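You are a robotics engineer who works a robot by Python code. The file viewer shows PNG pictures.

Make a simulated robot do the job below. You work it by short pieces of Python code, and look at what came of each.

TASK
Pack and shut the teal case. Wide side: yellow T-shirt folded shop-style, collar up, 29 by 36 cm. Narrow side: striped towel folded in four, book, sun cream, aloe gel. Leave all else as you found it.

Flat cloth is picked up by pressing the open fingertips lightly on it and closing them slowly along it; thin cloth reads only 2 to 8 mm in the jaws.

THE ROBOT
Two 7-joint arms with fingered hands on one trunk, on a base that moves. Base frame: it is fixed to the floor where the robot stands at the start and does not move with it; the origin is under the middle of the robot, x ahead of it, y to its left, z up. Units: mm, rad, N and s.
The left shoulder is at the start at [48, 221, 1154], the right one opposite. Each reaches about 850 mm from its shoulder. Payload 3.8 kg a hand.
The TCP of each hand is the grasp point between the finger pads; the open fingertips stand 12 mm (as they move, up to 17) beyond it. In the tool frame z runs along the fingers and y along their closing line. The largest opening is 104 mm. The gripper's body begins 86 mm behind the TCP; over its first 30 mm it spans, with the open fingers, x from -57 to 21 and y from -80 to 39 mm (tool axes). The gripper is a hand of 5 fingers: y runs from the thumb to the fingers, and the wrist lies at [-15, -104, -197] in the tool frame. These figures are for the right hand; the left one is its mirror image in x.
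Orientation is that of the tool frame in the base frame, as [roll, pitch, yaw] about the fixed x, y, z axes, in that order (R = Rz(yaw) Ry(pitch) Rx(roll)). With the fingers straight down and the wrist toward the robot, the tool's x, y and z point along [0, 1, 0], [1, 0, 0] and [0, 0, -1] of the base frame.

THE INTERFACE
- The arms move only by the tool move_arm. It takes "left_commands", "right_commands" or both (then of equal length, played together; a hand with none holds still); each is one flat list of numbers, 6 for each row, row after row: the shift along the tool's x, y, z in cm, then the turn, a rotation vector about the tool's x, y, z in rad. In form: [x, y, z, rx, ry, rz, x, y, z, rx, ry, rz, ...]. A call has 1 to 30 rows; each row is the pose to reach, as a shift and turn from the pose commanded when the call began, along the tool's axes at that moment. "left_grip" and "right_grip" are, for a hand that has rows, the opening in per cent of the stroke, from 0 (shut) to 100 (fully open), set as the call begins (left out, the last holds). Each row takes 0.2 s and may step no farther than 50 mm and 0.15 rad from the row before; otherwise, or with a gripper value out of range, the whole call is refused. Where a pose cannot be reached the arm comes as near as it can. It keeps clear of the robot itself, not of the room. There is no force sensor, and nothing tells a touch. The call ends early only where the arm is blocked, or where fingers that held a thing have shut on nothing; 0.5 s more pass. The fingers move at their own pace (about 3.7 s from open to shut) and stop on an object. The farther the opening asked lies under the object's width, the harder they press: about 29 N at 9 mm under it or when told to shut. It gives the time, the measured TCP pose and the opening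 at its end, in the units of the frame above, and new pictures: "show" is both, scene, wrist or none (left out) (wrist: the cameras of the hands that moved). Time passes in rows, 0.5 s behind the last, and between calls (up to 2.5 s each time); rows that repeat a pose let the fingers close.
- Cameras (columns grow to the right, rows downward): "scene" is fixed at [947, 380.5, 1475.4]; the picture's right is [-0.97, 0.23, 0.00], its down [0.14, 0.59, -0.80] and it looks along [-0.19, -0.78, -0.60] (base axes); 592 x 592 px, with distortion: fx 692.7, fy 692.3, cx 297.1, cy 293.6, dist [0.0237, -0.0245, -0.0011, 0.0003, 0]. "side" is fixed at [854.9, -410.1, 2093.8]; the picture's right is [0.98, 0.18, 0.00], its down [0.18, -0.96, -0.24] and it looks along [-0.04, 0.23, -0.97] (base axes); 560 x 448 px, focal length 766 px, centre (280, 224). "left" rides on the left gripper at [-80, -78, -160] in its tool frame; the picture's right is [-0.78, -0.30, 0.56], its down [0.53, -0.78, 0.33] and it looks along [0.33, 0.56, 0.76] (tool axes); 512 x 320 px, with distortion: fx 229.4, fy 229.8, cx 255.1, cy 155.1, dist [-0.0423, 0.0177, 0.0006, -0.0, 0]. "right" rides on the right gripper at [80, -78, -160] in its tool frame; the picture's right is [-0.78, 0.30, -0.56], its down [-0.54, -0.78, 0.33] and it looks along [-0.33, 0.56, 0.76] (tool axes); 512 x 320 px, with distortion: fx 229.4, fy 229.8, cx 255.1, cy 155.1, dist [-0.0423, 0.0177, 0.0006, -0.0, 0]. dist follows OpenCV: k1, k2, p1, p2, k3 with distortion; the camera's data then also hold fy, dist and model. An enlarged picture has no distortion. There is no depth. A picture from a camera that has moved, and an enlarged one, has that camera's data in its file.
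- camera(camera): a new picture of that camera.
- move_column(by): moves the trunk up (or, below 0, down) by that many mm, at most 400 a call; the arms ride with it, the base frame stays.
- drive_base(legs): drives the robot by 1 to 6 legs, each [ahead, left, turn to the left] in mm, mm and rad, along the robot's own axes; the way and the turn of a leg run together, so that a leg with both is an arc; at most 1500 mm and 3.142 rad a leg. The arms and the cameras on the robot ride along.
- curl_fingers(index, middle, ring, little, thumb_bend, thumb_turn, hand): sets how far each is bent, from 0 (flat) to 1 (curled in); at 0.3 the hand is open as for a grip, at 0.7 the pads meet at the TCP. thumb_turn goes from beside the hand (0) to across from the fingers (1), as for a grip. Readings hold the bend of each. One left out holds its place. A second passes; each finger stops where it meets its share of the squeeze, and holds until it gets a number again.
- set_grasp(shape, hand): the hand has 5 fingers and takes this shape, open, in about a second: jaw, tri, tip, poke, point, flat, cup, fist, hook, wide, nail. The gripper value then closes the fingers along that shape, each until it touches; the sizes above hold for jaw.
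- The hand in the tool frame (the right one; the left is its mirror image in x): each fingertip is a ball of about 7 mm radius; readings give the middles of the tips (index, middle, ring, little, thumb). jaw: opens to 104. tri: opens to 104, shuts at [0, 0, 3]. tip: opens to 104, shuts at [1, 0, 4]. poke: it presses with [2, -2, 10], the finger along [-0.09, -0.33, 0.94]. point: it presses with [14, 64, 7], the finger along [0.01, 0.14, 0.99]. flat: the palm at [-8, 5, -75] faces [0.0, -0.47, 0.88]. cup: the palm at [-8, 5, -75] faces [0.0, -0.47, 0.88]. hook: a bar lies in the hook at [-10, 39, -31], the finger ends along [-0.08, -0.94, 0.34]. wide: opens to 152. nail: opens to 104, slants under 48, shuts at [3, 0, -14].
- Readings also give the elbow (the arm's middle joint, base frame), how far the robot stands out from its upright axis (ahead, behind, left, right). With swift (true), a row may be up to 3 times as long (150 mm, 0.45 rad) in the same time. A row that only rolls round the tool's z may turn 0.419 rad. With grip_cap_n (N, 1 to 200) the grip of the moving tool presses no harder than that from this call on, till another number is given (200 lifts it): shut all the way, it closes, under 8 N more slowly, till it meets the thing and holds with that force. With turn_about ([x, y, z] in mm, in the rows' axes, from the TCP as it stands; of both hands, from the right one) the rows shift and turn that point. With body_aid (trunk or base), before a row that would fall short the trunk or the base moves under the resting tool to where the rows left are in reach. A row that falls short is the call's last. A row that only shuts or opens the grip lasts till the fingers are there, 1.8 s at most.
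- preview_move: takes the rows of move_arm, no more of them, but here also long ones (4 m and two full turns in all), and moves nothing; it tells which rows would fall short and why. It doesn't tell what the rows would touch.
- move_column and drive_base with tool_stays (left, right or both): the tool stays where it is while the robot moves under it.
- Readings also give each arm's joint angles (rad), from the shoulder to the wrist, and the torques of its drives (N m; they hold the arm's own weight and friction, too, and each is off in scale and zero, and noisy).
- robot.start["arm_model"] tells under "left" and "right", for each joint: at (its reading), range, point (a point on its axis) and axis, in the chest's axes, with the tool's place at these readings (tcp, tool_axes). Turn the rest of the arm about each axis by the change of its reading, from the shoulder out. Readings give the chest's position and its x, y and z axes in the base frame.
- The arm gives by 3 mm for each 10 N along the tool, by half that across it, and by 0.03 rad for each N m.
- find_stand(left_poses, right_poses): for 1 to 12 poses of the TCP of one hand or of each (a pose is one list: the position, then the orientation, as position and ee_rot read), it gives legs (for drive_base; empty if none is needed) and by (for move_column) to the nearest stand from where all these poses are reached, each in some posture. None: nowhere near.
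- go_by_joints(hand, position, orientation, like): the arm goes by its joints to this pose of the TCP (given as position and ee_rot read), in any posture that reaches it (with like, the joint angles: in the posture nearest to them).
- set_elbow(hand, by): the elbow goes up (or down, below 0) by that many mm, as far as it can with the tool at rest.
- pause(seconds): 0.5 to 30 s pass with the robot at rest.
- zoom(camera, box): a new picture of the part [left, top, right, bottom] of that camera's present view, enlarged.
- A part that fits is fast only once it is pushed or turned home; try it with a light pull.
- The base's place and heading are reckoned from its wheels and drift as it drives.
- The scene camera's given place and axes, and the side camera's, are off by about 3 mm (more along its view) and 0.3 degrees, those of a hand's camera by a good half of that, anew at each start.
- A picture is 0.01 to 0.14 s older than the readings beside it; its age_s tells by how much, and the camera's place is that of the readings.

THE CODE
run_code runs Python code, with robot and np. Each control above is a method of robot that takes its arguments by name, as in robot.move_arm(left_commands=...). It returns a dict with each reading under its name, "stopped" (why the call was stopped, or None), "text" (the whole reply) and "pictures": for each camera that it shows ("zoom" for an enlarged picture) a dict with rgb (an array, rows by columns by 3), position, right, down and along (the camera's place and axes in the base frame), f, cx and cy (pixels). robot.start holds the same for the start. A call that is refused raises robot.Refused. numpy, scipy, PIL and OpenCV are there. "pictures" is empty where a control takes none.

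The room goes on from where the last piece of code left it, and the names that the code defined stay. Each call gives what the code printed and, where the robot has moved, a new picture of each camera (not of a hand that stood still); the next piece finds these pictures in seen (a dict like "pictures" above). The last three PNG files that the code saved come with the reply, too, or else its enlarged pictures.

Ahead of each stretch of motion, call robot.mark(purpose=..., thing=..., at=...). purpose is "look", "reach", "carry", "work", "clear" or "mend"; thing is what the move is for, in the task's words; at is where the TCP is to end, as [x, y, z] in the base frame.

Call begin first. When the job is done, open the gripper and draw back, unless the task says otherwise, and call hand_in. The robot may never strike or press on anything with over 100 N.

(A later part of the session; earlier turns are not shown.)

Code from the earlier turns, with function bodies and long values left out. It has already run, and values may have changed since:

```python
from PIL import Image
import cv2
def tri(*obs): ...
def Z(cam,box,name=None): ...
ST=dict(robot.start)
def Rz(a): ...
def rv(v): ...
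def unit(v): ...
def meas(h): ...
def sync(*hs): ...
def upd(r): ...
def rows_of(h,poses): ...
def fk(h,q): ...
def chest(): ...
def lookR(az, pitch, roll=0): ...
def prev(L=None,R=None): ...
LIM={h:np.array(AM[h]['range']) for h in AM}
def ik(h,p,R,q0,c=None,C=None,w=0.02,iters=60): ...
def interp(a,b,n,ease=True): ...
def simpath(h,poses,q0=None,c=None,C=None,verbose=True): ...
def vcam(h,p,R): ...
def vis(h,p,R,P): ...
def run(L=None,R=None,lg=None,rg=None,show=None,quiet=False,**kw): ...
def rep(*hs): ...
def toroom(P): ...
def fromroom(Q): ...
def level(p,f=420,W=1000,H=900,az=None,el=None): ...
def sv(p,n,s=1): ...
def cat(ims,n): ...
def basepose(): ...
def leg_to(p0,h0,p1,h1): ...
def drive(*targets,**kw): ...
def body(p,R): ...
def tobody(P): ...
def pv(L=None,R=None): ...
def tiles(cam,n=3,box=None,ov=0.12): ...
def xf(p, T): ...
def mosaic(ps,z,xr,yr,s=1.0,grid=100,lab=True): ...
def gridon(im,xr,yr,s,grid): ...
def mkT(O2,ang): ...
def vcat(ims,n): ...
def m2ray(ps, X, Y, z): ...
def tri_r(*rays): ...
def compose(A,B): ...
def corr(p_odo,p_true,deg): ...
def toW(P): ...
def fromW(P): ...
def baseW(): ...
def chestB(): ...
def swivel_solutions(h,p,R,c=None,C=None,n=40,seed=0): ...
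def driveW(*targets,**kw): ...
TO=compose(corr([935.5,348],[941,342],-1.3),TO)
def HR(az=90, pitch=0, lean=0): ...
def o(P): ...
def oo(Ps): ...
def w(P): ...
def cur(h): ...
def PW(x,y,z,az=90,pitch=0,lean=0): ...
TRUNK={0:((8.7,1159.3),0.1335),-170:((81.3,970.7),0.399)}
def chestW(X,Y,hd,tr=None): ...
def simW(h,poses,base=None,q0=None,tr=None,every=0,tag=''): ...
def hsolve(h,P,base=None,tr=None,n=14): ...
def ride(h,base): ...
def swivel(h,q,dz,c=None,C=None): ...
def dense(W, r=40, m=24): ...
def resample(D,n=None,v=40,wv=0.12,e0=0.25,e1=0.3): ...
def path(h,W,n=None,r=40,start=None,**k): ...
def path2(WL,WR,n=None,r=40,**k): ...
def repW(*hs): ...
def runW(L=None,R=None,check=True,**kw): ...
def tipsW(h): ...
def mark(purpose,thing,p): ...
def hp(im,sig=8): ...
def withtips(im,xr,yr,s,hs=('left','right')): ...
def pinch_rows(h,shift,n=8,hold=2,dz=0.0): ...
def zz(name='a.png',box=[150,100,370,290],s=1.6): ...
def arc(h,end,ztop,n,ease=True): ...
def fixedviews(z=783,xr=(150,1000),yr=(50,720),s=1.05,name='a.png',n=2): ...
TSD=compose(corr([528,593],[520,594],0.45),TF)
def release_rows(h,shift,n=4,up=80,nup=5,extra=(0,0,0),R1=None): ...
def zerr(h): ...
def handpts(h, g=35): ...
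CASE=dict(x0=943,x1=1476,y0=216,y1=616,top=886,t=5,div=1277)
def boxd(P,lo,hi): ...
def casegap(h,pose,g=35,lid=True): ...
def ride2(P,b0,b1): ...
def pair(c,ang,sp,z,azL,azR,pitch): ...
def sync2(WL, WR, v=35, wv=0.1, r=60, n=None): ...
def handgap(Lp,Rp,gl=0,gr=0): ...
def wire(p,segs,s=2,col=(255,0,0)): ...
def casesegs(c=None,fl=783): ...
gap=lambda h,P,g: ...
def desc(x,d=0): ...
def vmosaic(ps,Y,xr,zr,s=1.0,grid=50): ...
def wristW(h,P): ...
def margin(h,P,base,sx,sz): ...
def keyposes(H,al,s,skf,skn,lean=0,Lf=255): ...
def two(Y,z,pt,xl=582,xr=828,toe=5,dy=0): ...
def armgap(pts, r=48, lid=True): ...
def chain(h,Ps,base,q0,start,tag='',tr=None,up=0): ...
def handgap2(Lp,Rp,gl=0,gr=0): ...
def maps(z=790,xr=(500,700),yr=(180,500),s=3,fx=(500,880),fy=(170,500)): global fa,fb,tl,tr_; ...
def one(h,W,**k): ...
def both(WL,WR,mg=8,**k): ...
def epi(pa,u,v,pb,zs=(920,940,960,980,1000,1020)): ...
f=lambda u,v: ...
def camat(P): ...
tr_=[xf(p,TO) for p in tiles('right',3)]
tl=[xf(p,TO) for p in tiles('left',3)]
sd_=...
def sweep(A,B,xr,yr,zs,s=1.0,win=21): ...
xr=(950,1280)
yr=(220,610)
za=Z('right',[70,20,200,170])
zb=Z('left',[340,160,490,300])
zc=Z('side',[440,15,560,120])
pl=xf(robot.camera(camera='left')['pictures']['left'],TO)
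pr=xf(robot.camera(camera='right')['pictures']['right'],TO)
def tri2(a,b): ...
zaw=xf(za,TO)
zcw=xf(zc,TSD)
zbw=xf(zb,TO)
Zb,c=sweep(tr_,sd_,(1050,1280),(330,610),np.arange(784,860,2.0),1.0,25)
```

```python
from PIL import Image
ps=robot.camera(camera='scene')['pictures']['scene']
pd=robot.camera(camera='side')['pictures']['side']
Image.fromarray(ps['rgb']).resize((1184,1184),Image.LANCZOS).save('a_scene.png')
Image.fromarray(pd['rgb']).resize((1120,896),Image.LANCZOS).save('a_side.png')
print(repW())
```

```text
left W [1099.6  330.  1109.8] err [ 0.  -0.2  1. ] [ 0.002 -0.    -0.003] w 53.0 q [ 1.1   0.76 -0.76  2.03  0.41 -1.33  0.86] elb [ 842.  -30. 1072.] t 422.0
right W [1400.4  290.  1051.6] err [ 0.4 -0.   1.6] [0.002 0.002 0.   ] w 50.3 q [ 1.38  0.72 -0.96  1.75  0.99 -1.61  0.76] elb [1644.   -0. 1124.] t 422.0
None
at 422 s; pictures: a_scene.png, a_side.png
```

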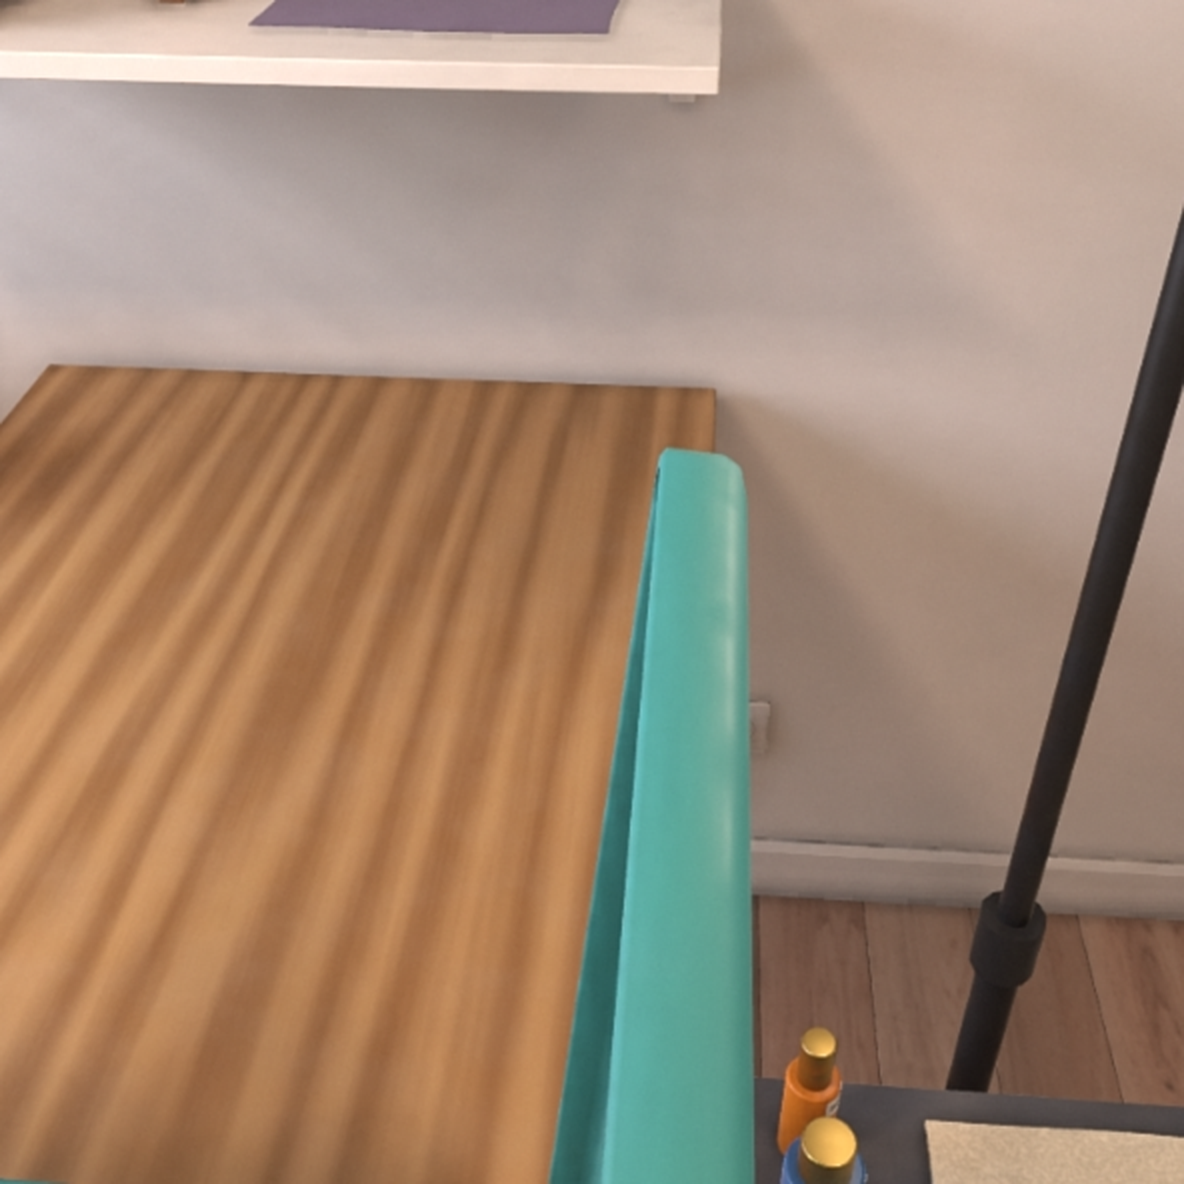

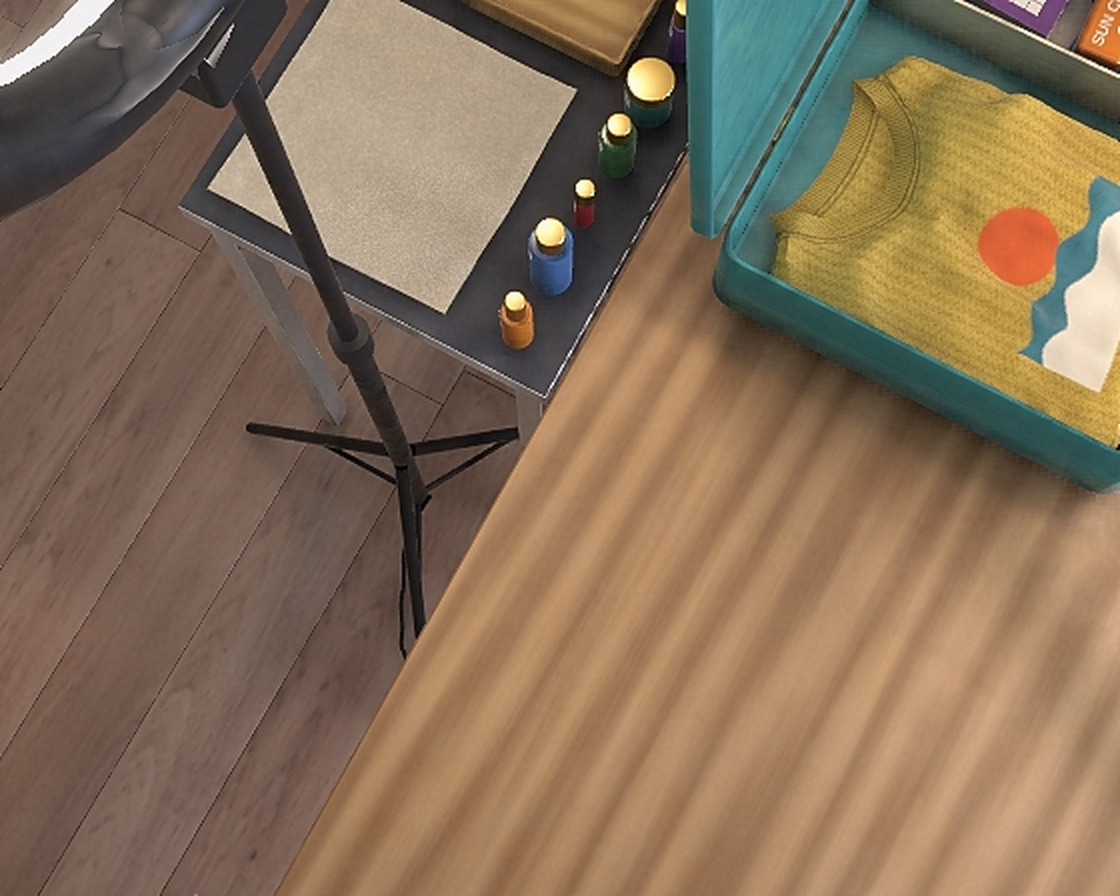

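```python
pl=robot.camera(camera='left')['pictures']['left']
pr=robot.camera(camera='right')['pictures']['right']
Image.fromarray(pl['rgb']).resize((1536,960),Image.LANCZOS).save('a_l.png')
Image.fromarray(pr['rgb']).resize((1536,960),Image.LANCZOS).save('a_r.png')
print(CASE)
```

```text
{'x0': 945, 'x1': 1469, 'y0': 216, 'y1': 616, 'top': 886, 't': 5, 'div': 1277, 'dtop': 853}
at 422 s; pictures: a_l.png, a_r.png
```

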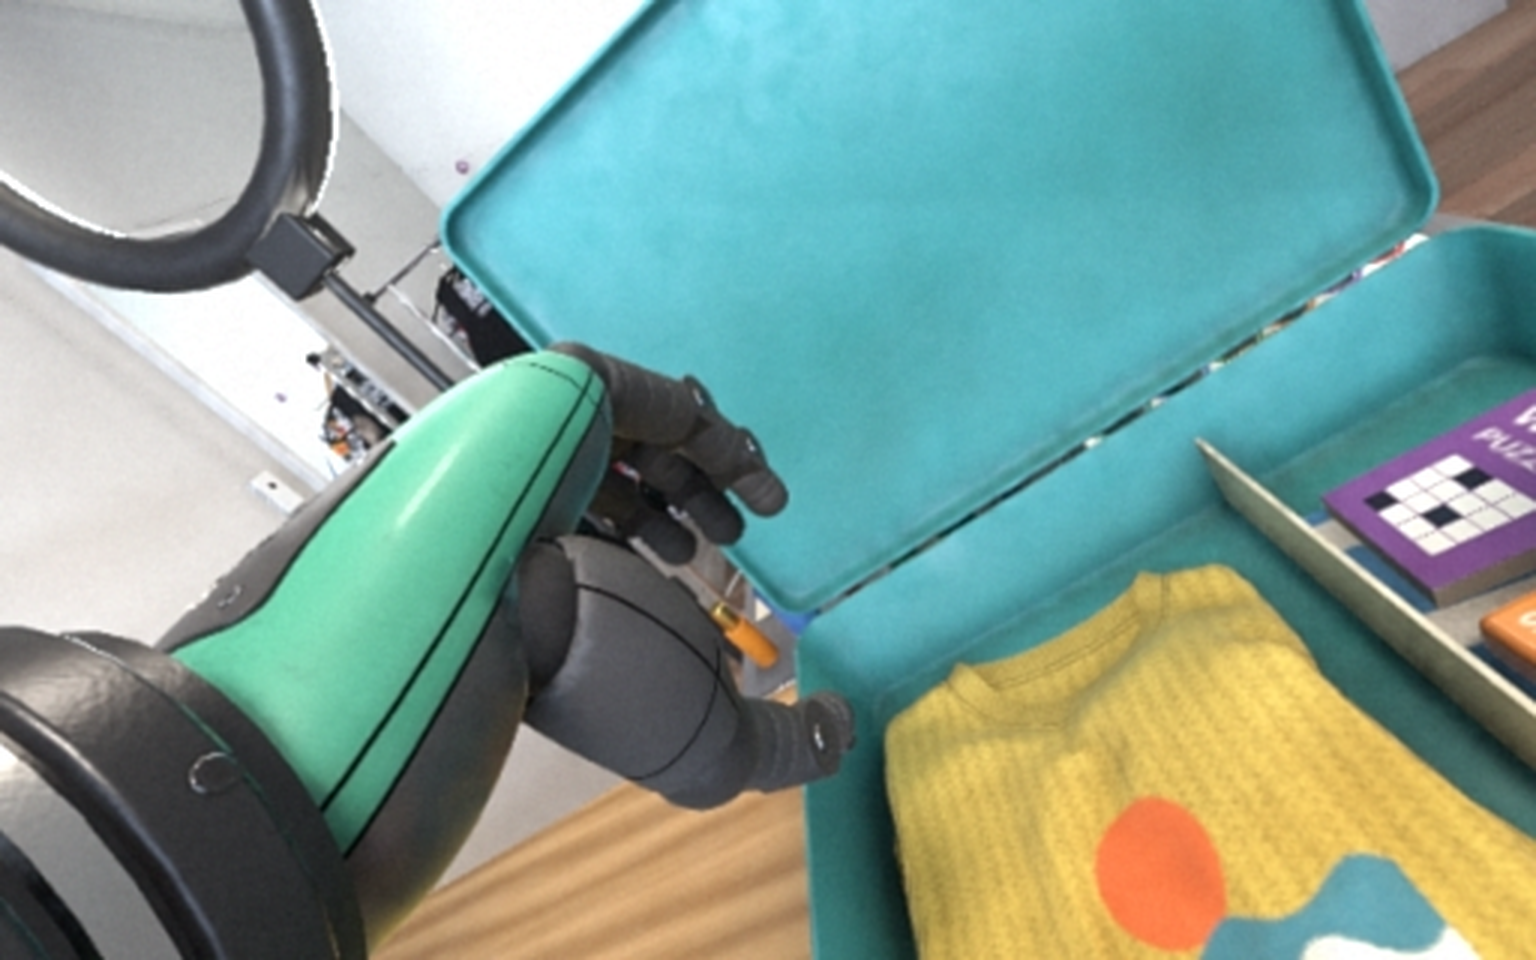

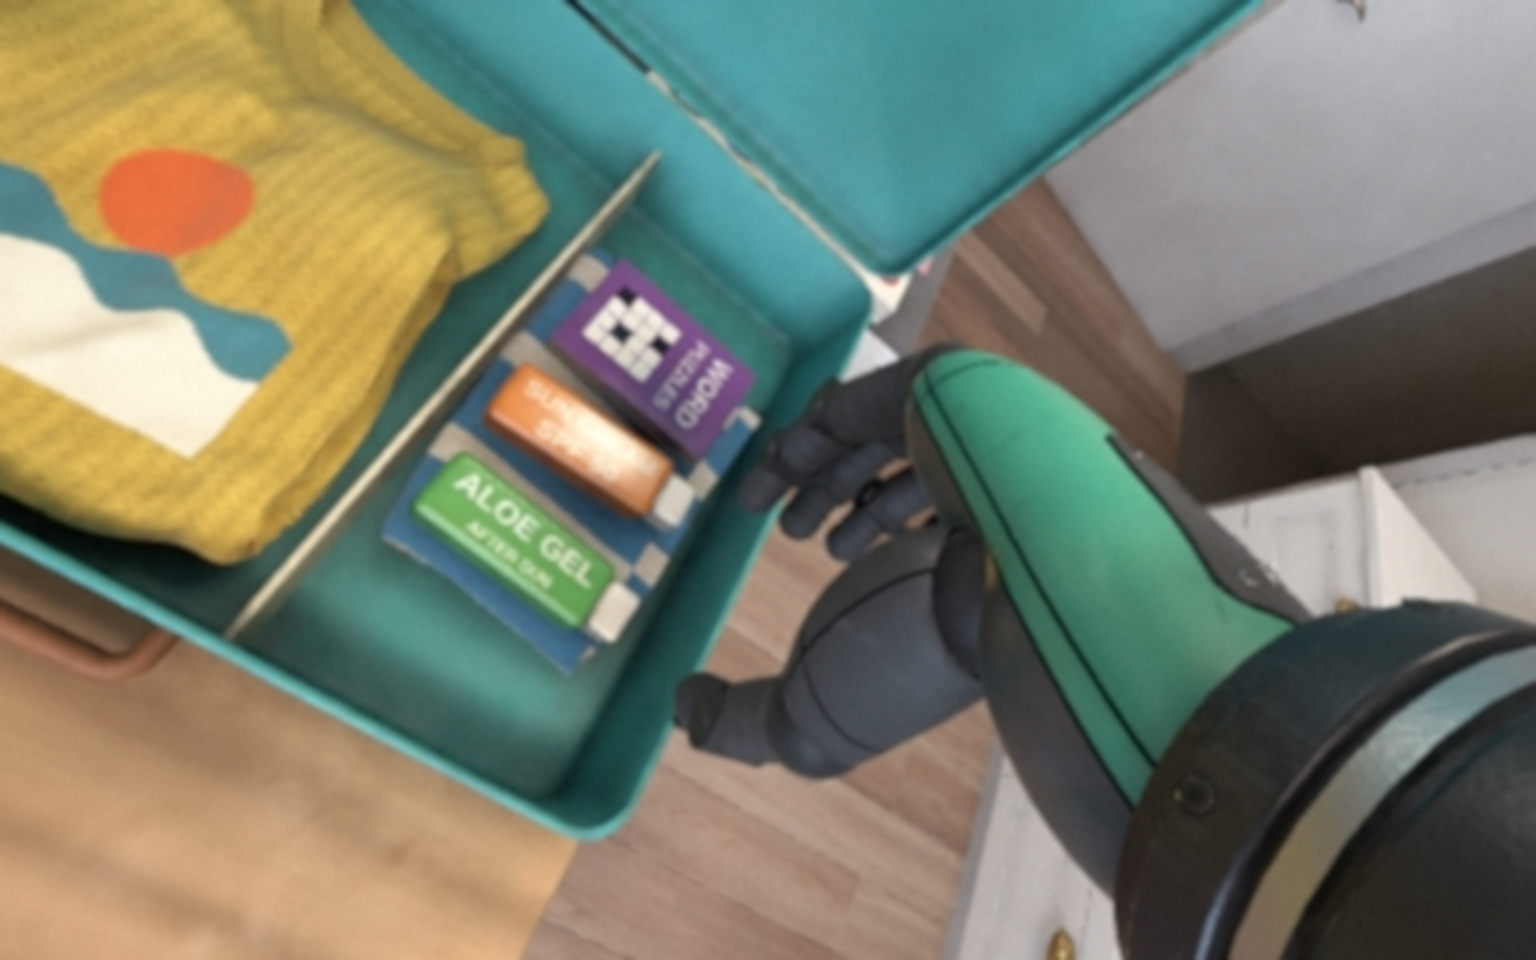

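```python
z1=robot.zoom(camera='right',box=[20,30,200,200])['pictures']['zoom']
Image.fromarray(z1['rgb']).resize((1080,1020),Image.LANCZOS).save('a_z1.png')
z2=robot.zoom(camera='side',box=[380,0,560,200])['pictures']['zoom']
Image.fromarray(z2['rgb']).resize((990,1100),Image.LANCZOS).save('a_z2.png')
print(z1['rgb'].shape,z2['rgb'].shape)
```

```text
(320, 512, 3) (448, 560, 3)
at 422 s; pictures: a_z1.png, a_z2.png
```

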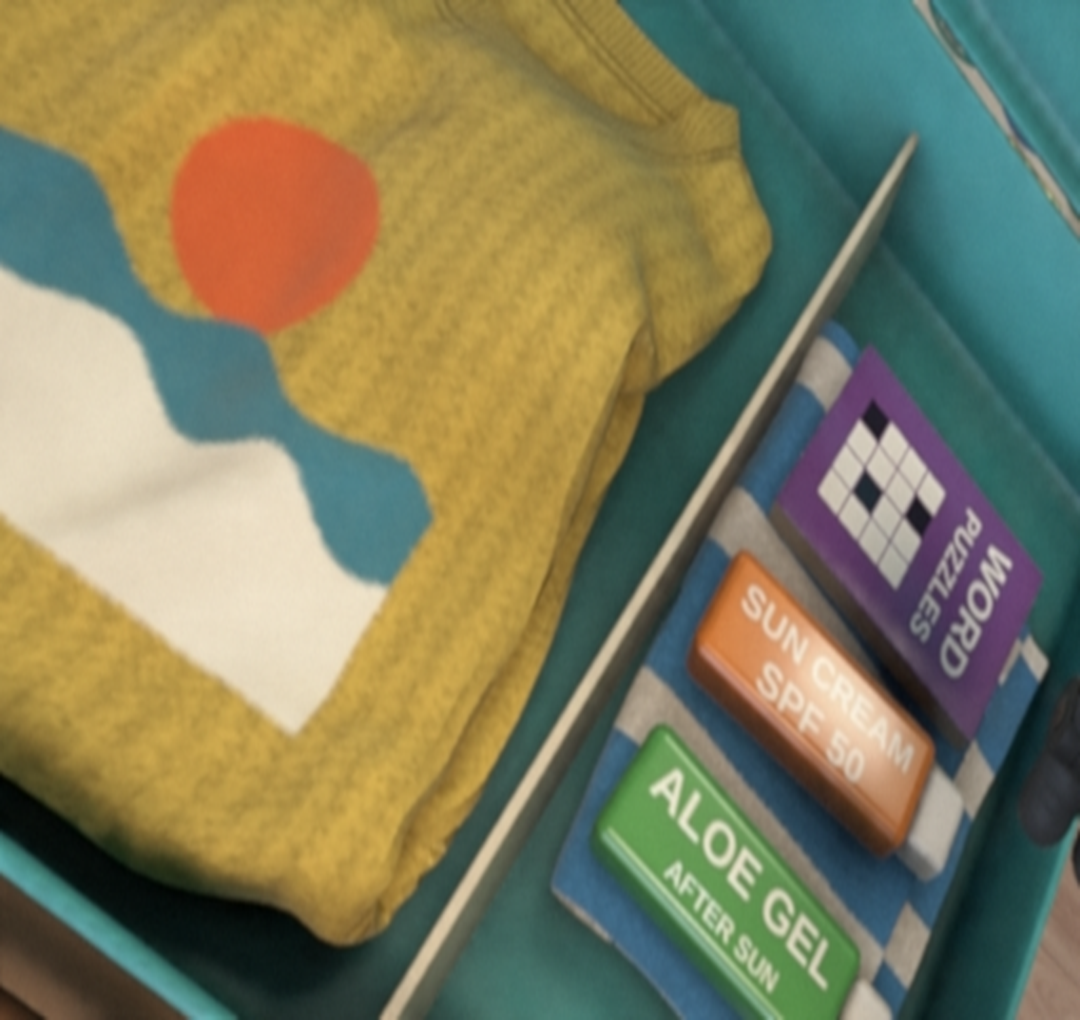

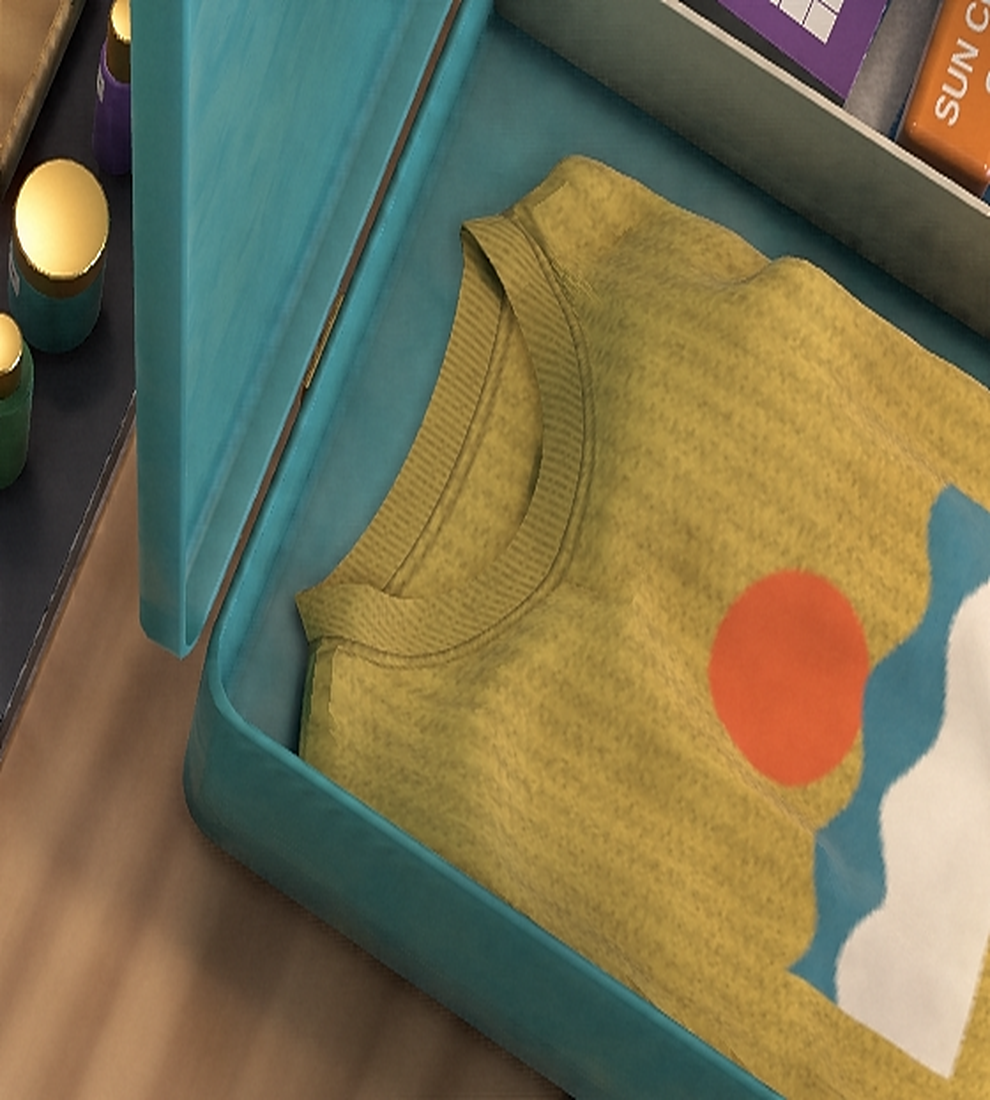

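```python
print(TRUNK); print(chestB()); print(LIM['right'].round(2))
print({k:(v if k not in('pictures','text','arm_model') else '..') for k,v in ST.items()})
print(robot.start['text'][:3000])
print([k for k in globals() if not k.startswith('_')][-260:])
```

```text
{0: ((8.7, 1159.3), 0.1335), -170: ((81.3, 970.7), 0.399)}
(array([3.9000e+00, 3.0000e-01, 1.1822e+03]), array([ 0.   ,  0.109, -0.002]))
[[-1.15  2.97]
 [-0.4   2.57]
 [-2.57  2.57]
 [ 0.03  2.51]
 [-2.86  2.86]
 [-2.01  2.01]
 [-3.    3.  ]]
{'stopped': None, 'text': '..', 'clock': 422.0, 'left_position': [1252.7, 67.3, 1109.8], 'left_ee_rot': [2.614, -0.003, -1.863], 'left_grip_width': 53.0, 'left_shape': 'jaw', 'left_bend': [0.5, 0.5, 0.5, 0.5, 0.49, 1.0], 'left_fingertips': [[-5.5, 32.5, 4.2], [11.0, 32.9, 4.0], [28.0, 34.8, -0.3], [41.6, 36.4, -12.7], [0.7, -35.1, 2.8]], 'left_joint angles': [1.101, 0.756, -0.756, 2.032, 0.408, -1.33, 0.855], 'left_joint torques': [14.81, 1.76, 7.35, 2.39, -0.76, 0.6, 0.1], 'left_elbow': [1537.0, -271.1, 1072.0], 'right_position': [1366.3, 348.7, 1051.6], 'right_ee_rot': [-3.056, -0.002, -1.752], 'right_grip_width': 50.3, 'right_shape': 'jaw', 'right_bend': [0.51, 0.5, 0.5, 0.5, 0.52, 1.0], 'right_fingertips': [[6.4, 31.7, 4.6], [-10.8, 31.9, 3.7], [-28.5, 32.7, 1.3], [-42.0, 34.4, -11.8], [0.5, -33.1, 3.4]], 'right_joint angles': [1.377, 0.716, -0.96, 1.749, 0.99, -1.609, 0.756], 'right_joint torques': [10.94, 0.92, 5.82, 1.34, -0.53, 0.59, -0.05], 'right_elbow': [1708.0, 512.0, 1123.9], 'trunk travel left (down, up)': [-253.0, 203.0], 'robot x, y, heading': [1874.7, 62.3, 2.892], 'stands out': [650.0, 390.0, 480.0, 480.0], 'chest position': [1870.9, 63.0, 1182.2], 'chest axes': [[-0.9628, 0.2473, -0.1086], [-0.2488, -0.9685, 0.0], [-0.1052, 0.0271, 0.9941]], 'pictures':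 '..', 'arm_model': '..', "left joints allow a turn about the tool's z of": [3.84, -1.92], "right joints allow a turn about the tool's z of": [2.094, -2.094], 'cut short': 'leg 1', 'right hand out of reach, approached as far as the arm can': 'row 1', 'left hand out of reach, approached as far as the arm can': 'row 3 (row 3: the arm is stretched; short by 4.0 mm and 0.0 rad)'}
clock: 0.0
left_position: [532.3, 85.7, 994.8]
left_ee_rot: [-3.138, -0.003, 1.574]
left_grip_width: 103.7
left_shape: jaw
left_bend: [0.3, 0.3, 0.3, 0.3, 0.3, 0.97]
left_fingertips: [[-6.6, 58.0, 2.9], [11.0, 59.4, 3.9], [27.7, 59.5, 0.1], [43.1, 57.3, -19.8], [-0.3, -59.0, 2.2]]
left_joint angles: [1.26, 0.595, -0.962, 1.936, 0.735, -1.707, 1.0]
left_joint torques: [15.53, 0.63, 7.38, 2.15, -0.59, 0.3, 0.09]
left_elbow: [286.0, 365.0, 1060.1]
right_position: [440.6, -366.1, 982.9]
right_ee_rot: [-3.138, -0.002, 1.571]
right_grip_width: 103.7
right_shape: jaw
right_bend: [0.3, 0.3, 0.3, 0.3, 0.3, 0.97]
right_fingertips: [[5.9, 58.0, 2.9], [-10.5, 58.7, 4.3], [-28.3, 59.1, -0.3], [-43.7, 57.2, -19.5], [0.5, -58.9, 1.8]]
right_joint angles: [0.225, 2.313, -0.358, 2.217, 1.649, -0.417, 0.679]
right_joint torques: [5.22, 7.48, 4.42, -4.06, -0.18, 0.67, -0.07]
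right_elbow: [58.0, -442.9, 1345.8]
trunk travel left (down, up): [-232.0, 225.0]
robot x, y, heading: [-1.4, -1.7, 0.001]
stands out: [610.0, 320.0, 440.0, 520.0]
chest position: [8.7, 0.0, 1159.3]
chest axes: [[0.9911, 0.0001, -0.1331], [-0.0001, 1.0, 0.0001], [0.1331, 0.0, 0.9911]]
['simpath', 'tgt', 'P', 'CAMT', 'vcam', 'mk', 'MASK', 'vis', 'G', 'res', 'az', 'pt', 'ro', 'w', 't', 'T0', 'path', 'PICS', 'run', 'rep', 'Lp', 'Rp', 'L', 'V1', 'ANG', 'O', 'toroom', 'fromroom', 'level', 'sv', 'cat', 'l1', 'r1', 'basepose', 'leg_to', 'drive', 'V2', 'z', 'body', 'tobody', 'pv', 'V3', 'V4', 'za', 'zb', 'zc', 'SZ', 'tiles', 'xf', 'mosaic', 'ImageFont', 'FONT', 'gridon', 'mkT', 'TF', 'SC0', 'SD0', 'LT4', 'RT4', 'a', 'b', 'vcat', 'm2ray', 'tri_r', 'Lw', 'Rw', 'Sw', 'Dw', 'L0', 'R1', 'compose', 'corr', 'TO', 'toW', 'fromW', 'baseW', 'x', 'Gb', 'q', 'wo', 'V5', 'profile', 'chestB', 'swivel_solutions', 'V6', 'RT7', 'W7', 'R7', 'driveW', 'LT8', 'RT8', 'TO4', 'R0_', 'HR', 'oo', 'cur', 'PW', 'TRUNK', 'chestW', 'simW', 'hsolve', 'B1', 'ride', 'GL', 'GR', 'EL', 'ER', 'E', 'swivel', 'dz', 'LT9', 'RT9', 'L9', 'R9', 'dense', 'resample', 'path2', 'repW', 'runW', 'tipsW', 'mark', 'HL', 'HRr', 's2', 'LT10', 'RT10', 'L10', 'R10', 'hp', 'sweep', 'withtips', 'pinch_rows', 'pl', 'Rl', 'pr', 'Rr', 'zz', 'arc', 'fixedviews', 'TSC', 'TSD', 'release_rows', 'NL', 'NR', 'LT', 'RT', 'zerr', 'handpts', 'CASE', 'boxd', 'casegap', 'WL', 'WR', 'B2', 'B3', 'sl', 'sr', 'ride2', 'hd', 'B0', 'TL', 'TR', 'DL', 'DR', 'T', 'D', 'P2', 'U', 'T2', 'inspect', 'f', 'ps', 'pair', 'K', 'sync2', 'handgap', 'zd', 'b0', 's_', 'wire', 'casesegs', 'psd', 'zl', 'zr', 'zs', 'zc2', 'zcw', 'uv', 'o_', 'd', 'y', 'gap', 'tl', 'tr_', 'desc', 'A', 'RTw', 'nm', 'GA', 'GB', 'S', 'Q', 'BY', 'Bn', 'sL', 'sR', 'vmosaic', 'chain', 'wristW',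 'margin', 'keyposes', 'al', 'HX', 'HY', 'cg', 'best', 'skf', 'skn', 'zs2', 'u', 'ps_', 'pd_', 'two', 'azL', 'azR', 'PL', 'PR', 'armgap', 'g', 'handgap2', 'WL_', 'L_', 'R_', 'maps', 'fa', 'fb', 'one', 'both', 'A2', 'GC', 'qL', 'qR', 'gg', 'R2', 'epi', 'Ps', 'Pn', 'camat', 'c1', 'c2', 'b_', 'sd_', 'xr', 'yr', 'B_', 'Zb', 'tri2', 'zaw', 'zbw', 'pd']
at 422 s; pictures: none, as the robot has not moved
```

```python
PAT=PW(1212,434,819,84,8)
Wp=[PW(1190,410,940,85,12),PW(1212,434,865,84,8),PAT]
L=one('left',Wp,v=35)
print(len(L),pv(oo(L),None),[gap('left',P,40) for P in L])
o_=simW('left',L); 
g={}
for x in o_:
    for k,v in armgap(x[1]).items(): g[k]=min(g.get(k,999),v)
print(g)
HY,HZ=618.,887.
def lidP(al,r,t,de=0,X=1207,lean=0,az=90):
    a=np.radians(al); return PW(X,HY-r*np.cos(a)+t*np.sin(a),HZ+r*np.sin(a)+t*np.cos(a),az,90-al+de,lean)
def rebase(P,base):
    b,hd=baseW(); R=Rz(np.radians(hd-base[2])); return (np.r_[b,0]+R@(P[0]-np.array([base[0],base[1],0])),R@P[1])
def unbase(P,base):
    b,hd=baseW(); R=Rz(np.radians(base[2]-hd)); return (np.array([base[0],base[1],0])+R@(P[0]-np.r_[b,0]),R@P[1])
BL=(1040,-238,120)
st=unbase(cur('right'),BL); print(st[0].round())
q0=np.array(ST['right_joint angles'])
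q=chain('right',[PW(1190,520,1330,92,35),PW(1207,660,1335,90,35),PW(1207,660,1290,90,35),lidP(86,415,14,22),lidP(75,415,14,18),lidP(62,415,14,10)],BL,q0,st)
BL2=(1040,-438,120)
for B2_ in [(1040,-438,120),(1040,-458,100),(1020,-458,95)]:
    print(B2_)
    q2=chain('right',[lidP(50,415,14,2),lidP(35,415,14,-8),lidP(20,415,14,-16),lidP(10,415,14,-20),lidP(0,415,14,-22)],B2_,q,lidP(62,415,14,10))
```

```text
handgap 55
12 True [99, 99, 99, 99, 99, 99, 99, 99, 99, 99, 99, 99]
 left 11 tcp [1212.  434.  819.] q [ 1.12  0.13 -1.03  0.88  0.4  -0.86  0.69] err 0.0 elb [1015.   25. 1034.] wr [1183.  305. 1000.]
{'case': 66}
[ 890.  326. 1050.]
 right 14 tcp [1190.  520. 1330.] q [ 1.63  1.16 -0.7   1.56  0.7  -1.37  0.55] err 0.2 elb [1368.  157. 1193.] wr [1212.  322. 1432.]
       {}
 right 4 tcp [1207.  660. 1335.] q [ 1.92  0.74 -0.78  0.62  0.56 -0.99  0.2 ] err 0.2 elb [1257.  190. 1253.] wr [1222.  461. 1437.]
       {}
 right 1 tcp [1207.  660. 1290.] q [ 1.75  0.85 -0.76  0.83  0.58 -0.99  0.31] err 0.1 elb [1285.  192. 1213.] wr [1222.  461. 1392.]
       {}
 right 1 tcp [1207.  603. 1302.] q [ 1.78  0.91 -0.75  1.    0.64 -1.29  0.32] err 0.0 elb [1301.  186. 1219.] wr [1222.  423. 1433.]
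       {}
 right 2 tcp [1207.  524. 1291.] q [ 1.51  1.24 -0.68  1.6   0.72 -1.34  0.61] err 0.1 elb [1386.  145. 1181.] wr [1222.  329. 1400.]
       {}
 right 2 tcp [1207.  436. 1260.] q [ 1.31  1.64 -0.66  2.08  0.8  -1.24  0.97] err 0.1 elb [1460.   61. 1201.] wr [1222.  232. 1351.]
       {}
(1040, -438, 120)
 right 2 tcp [1207.  362. 1214.] q [ 1.13  1.36 -0.62  1.69  0.51 -0.99  0.89] err 0.1 elb [1414.  -80. 1158.] wr [1222.  152. 1291.]
       {}
 right 3 tcp [1207.  286. 1137.] q [ 0.87  1.75 -0.78  2.1   0.18 -0.92  1.59] err 0.1 elb [1465. -150. 1216.] wr [1222.   71. 1195.]
       {}
 right 3 tcp [1207.  233. 1042.] q [ 0.76  1.79 -1.09  2.26 -0.38 -1.13  2.07] err 0.1 elb [1468. -155. 1216.] wr [1222.   12. 1074.]
       {}
 right 2 tcp [1207.  212.  973.] q [ 0.64  1.64 -1.24  2.18 -0.72 -1.34  2.23] err 0.0 elb [1458. -133. 1176.] wr [1222.  -11.  981.]
       {}
 right 2 tcp [1207.  203.  901.] q [ 0.55  1.4  -1.34  1.92 -0.99 -1.52  2.36] err 0.0 elb [1435. -115. 1110.] wr [1222.  -19.  878.]
       {'table': 54}
(1040, -458, 100)
 right 2 tcp [1207.  362. 1214.] q [ 1.94  0.15 -1.96  0.06  1.78 -0.54  0.15] err 76.5 elb [1217.  -92. 1242.] wr [1219.  226. 1328.]
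       {}
 right 3 tcp [1207.  286. 1137.] q [ 1.83  0.14 -2.07  0.06  1.87 -0.45  0.19] err 173.4 elb [1215.  -87. 1207.] wr [1213.  238. 1259.]
       {}
 right 3 tcp [1207.  233. 1042.] q [ 1.33  0.1  -2.54  0.06 -0.39 -0.66  2.97] err 226.2 elb [1217. -113. 1055.] wr [1202.  199.  948.]
       {'case': 16}
 right 2 tcp [1207.  212.  973.] q [ 1.09  0.07 -2.54  0.06 -0.38 -1.08  2.97] err 218.7 elb [1213. -150.  996.] wr [1191.  128.  820.]
       {'case': -6, 'table': -5}
 right 2 tcp [1207.  203.  901.] q [ 0.95  0.05 -2.54  0.06 -0.39 -1.3   2.97] err 176.4 elb [1213. -178.  965.] wr [1191.   72.  752.]
       {'case': 58, 'table': -48}
(1020, -458, 95)
 right 2 tcp [1207.  362. 1214.] q [ 1.92  0.09 -1.89  0.06  1.78 -0.49  0.1 ] err 60.0 elb [1211. -109. 1239.] wr [1222.  210. 1319.]
       {}
 right 3 tcp [1207.  286. 1137.] q [ 1.81  0.1  -1.98  0.06  1.9  -0.39  0.07] err 156.2 elb [1212. -104. 1203.] wr [1223.  222. 1248.]
       {}
 right 3 tcp [1207.  233. 1042.] q [ 1.36  0.11 -2.    0.06  2.    0.54  0.03] err 208.8 elb [1216. -122. 1073.] wr [1231.  191.  972.]
       {'case': 42}
 right 2 tcp [1207.  212.  973.] q [ 1.11  0.08 -2.22  0.06  2.28  1.01 -0.03] err 203.5 elb [1214. -159. 1006.] wr [1222.  123.  835.]
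       {'case': 9, 'table': 10}
 right 2 tcp [1207.  203.  901.] q [ 0.97  0.06 -2.4   0.06  2.48  1.24 -0.03] err 163.7 elb [1217. -188.  971.] wr [1220.   67.  763.]
       {'case': 63, 'table': -48}
at 422 s; pictures: scene, side
```

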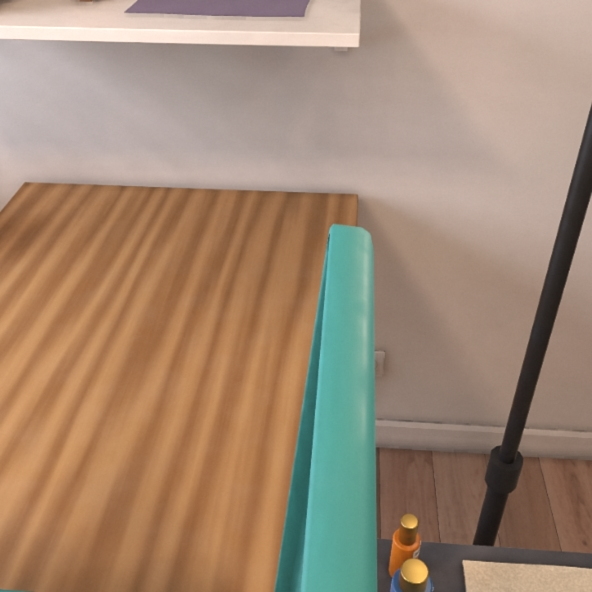

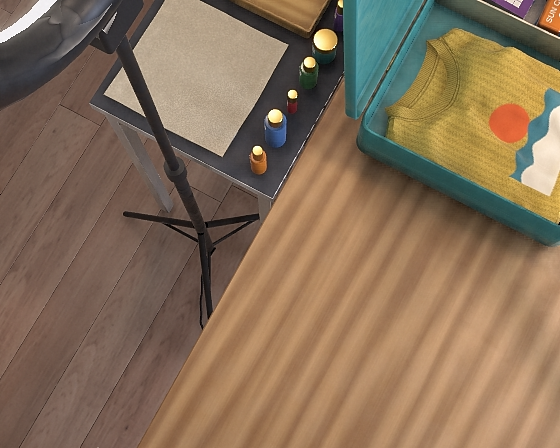

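```python
BEF={'r':pr,'side':pd,'z1':z1,'z2':z2}
mark('work','yellow T-shirt',PAT[0])
r=runW(L,None,lg=42,show='wrist')
print(tipsW('left'))
z1b=robot.zoom(camera='right',box=[20,30,200,200])['pictures']['zoom']
Image.fromarray(z1b['rgb']).resize((1080,1020),Image.LANCZOS).save('a_z1.png')
Image.fromarray(r['pictures']['left']['rgb']).resize((1536,960),Image.LANCZOS).save('a_l.png')
```

```text
{"left joints allow a turn about the tool's z of": [0.698, -0.698]}
left W [1213.   433.   820.6] err [ 1.  -1.   1.6] [-0.005 -0.005  0.007] w 44.5 q [ 1.11  0.13 -1.01  0.9   0.39 -0.88  0.69] elb [1015.   24. 1032.] t 424.8
[[1221.7  462.   820.2]
 [1204.9  463.5  820. ]
 [1188.   465.   824.5]
 [1173.9  466.4  836.8]
 [1210.2  403.7  814.3]]
at 426 s; pictures: scene, left, side, a_z1.png, a_l.png
```

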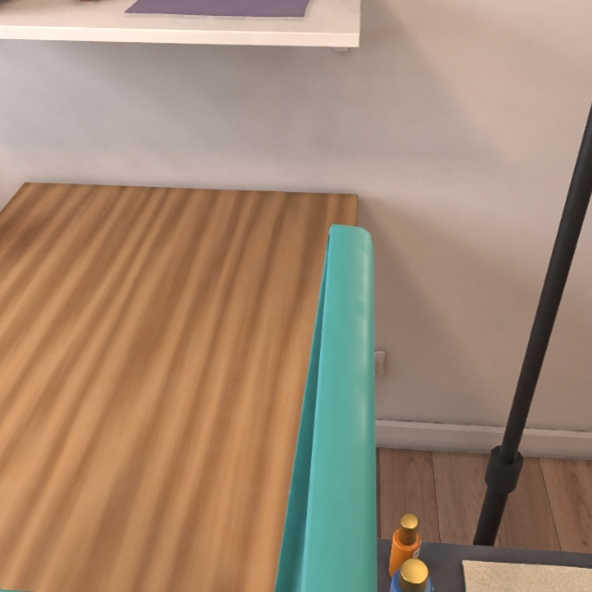

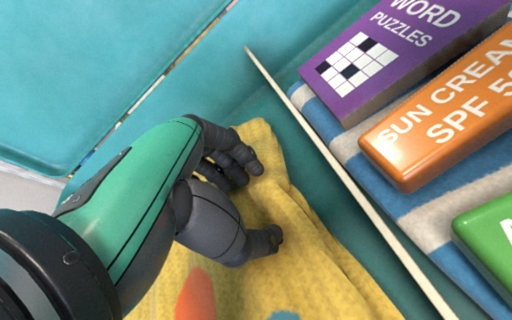

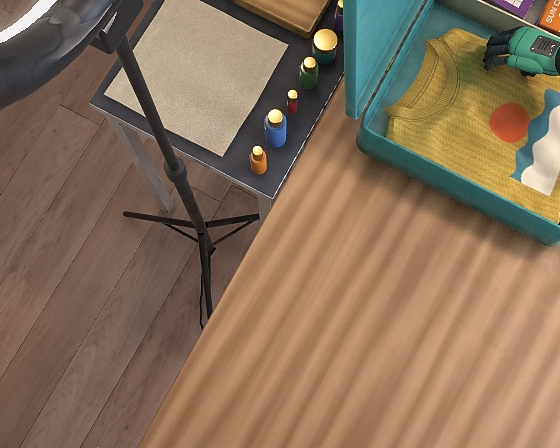

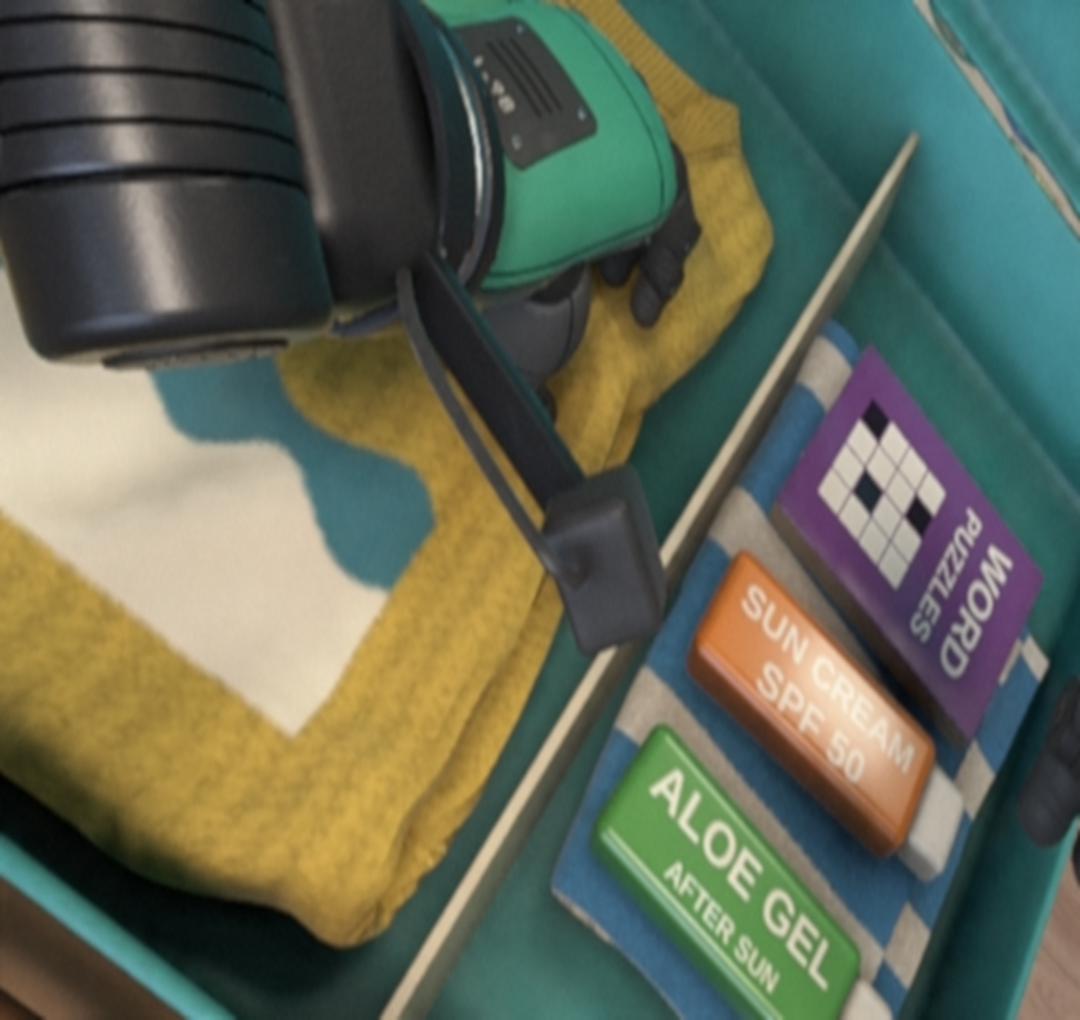

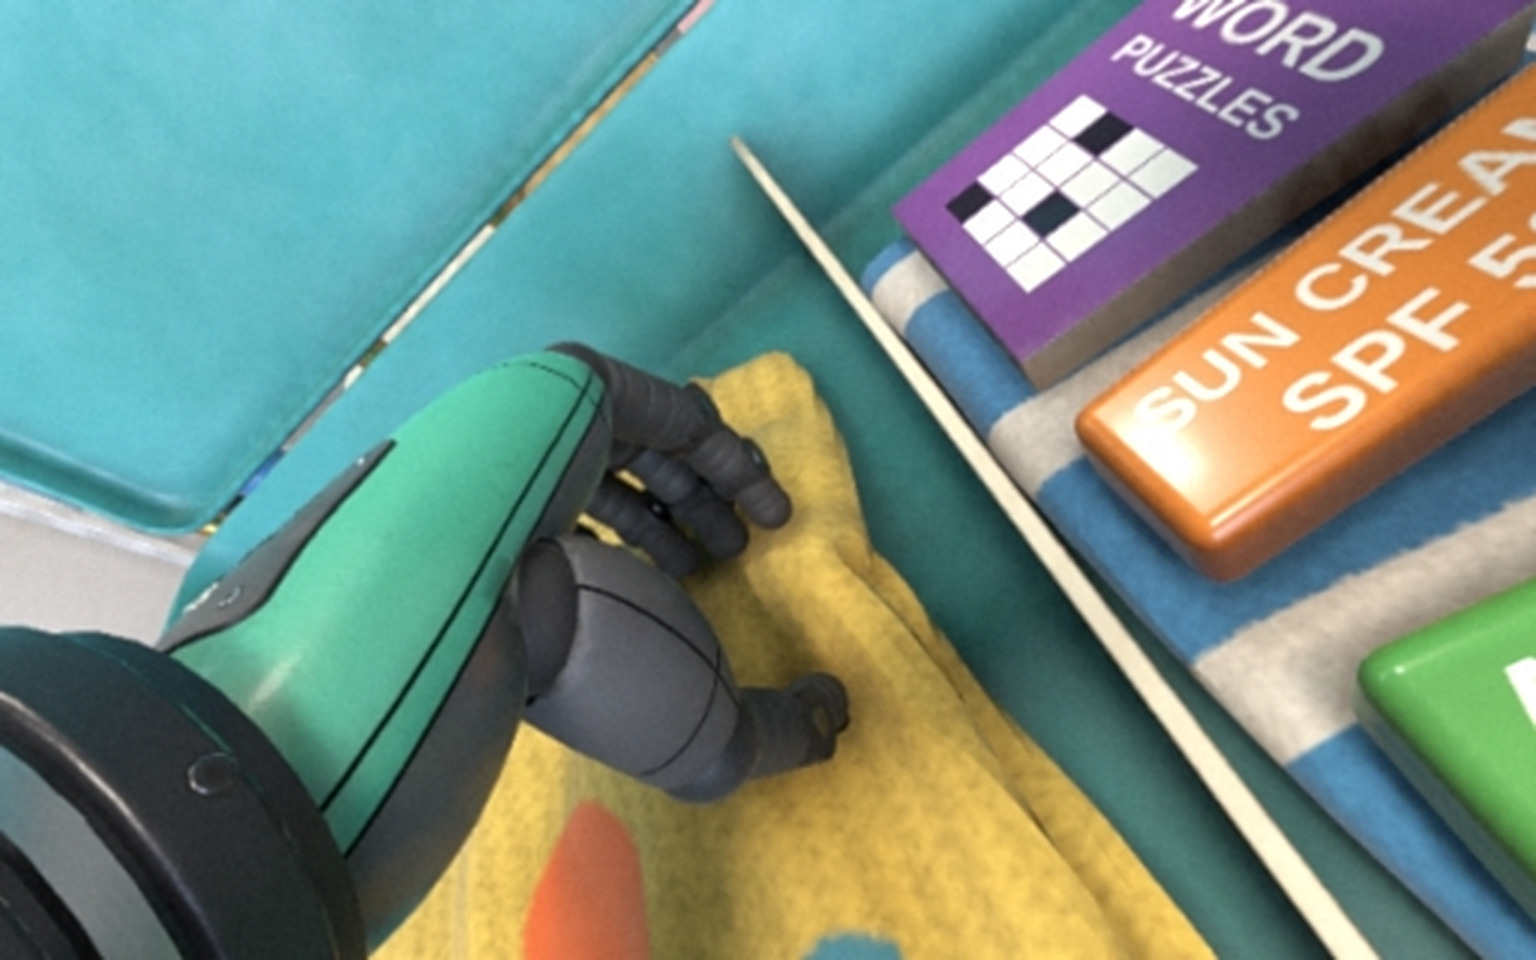

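```python
P1=PW(1212,434,810,84,6)
L1=[PW(1212,434,813,84,7),P1]
assert pv(oo(L1),None)
mark('work','yellow T-shirt',P1[0])
r=runW(L1,None)
PARKL=PW(1100,300,1040,88,18)
L=one('left',[PW(1211,433,860,84,8),PW(1180,390,950,86,13),PARKL],v=38)
print(len(L),[gap('left',P,44) for P in L])
mark('clear','yellow T-shirt',PARKL[0])
r=runW(L,None,show='wrist')
z1b=robot.zoom(camera='right',box=[20,30,200,200])['pictures']['zoom']
Image.fromarray(z1b['rgb']).resize((1080,1020),Image.LANCZOS).save('a_z1.png')
z2b=robot.zoom(camera='side',box=[380,0,560,200])['pictures']['zoom']
Image.fromarray(z2b['rgb']).resize((990,1100),Image.LANCZOS).save('a_z2.png')
Image.fromarray(r['pictures']['left']['rgb']).resize((1536,960),Image.LANCZOS).save('a_l.png')
```

```text
{"left joints allow a turn about the tool's z of": [0.698, -0.698]}
left W [1212.9  433.5  811.4] err [ 0.9 -0.5  1.4] [ 0.002 -0.003  0.002] w 44.2 q [ 1.12  0.1  -1.    0.83  0.42 -0.87  0.65] elb [1024.   26. 1035.] t 429.0
11 [99, 99, 99, 99, 99, 99, 99, 99, 99, 99, 99]
{"left joints allow a turn about the tool's z of": [3.665, -0.873]}
left W [1100.   299.6 1040.7] err [ 0.  -0.4  0.7] [-0.004 -0.002  0.006] w 44.9 q [ 1.02  0.76 -0.76  2.05  0.51 -1.43  0.86] elb [ 842.  -39. 1056.] t 431.9
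at 432 s; pictures: scene, left, side, a_z1.png, a_z2.png, a_l.png
```

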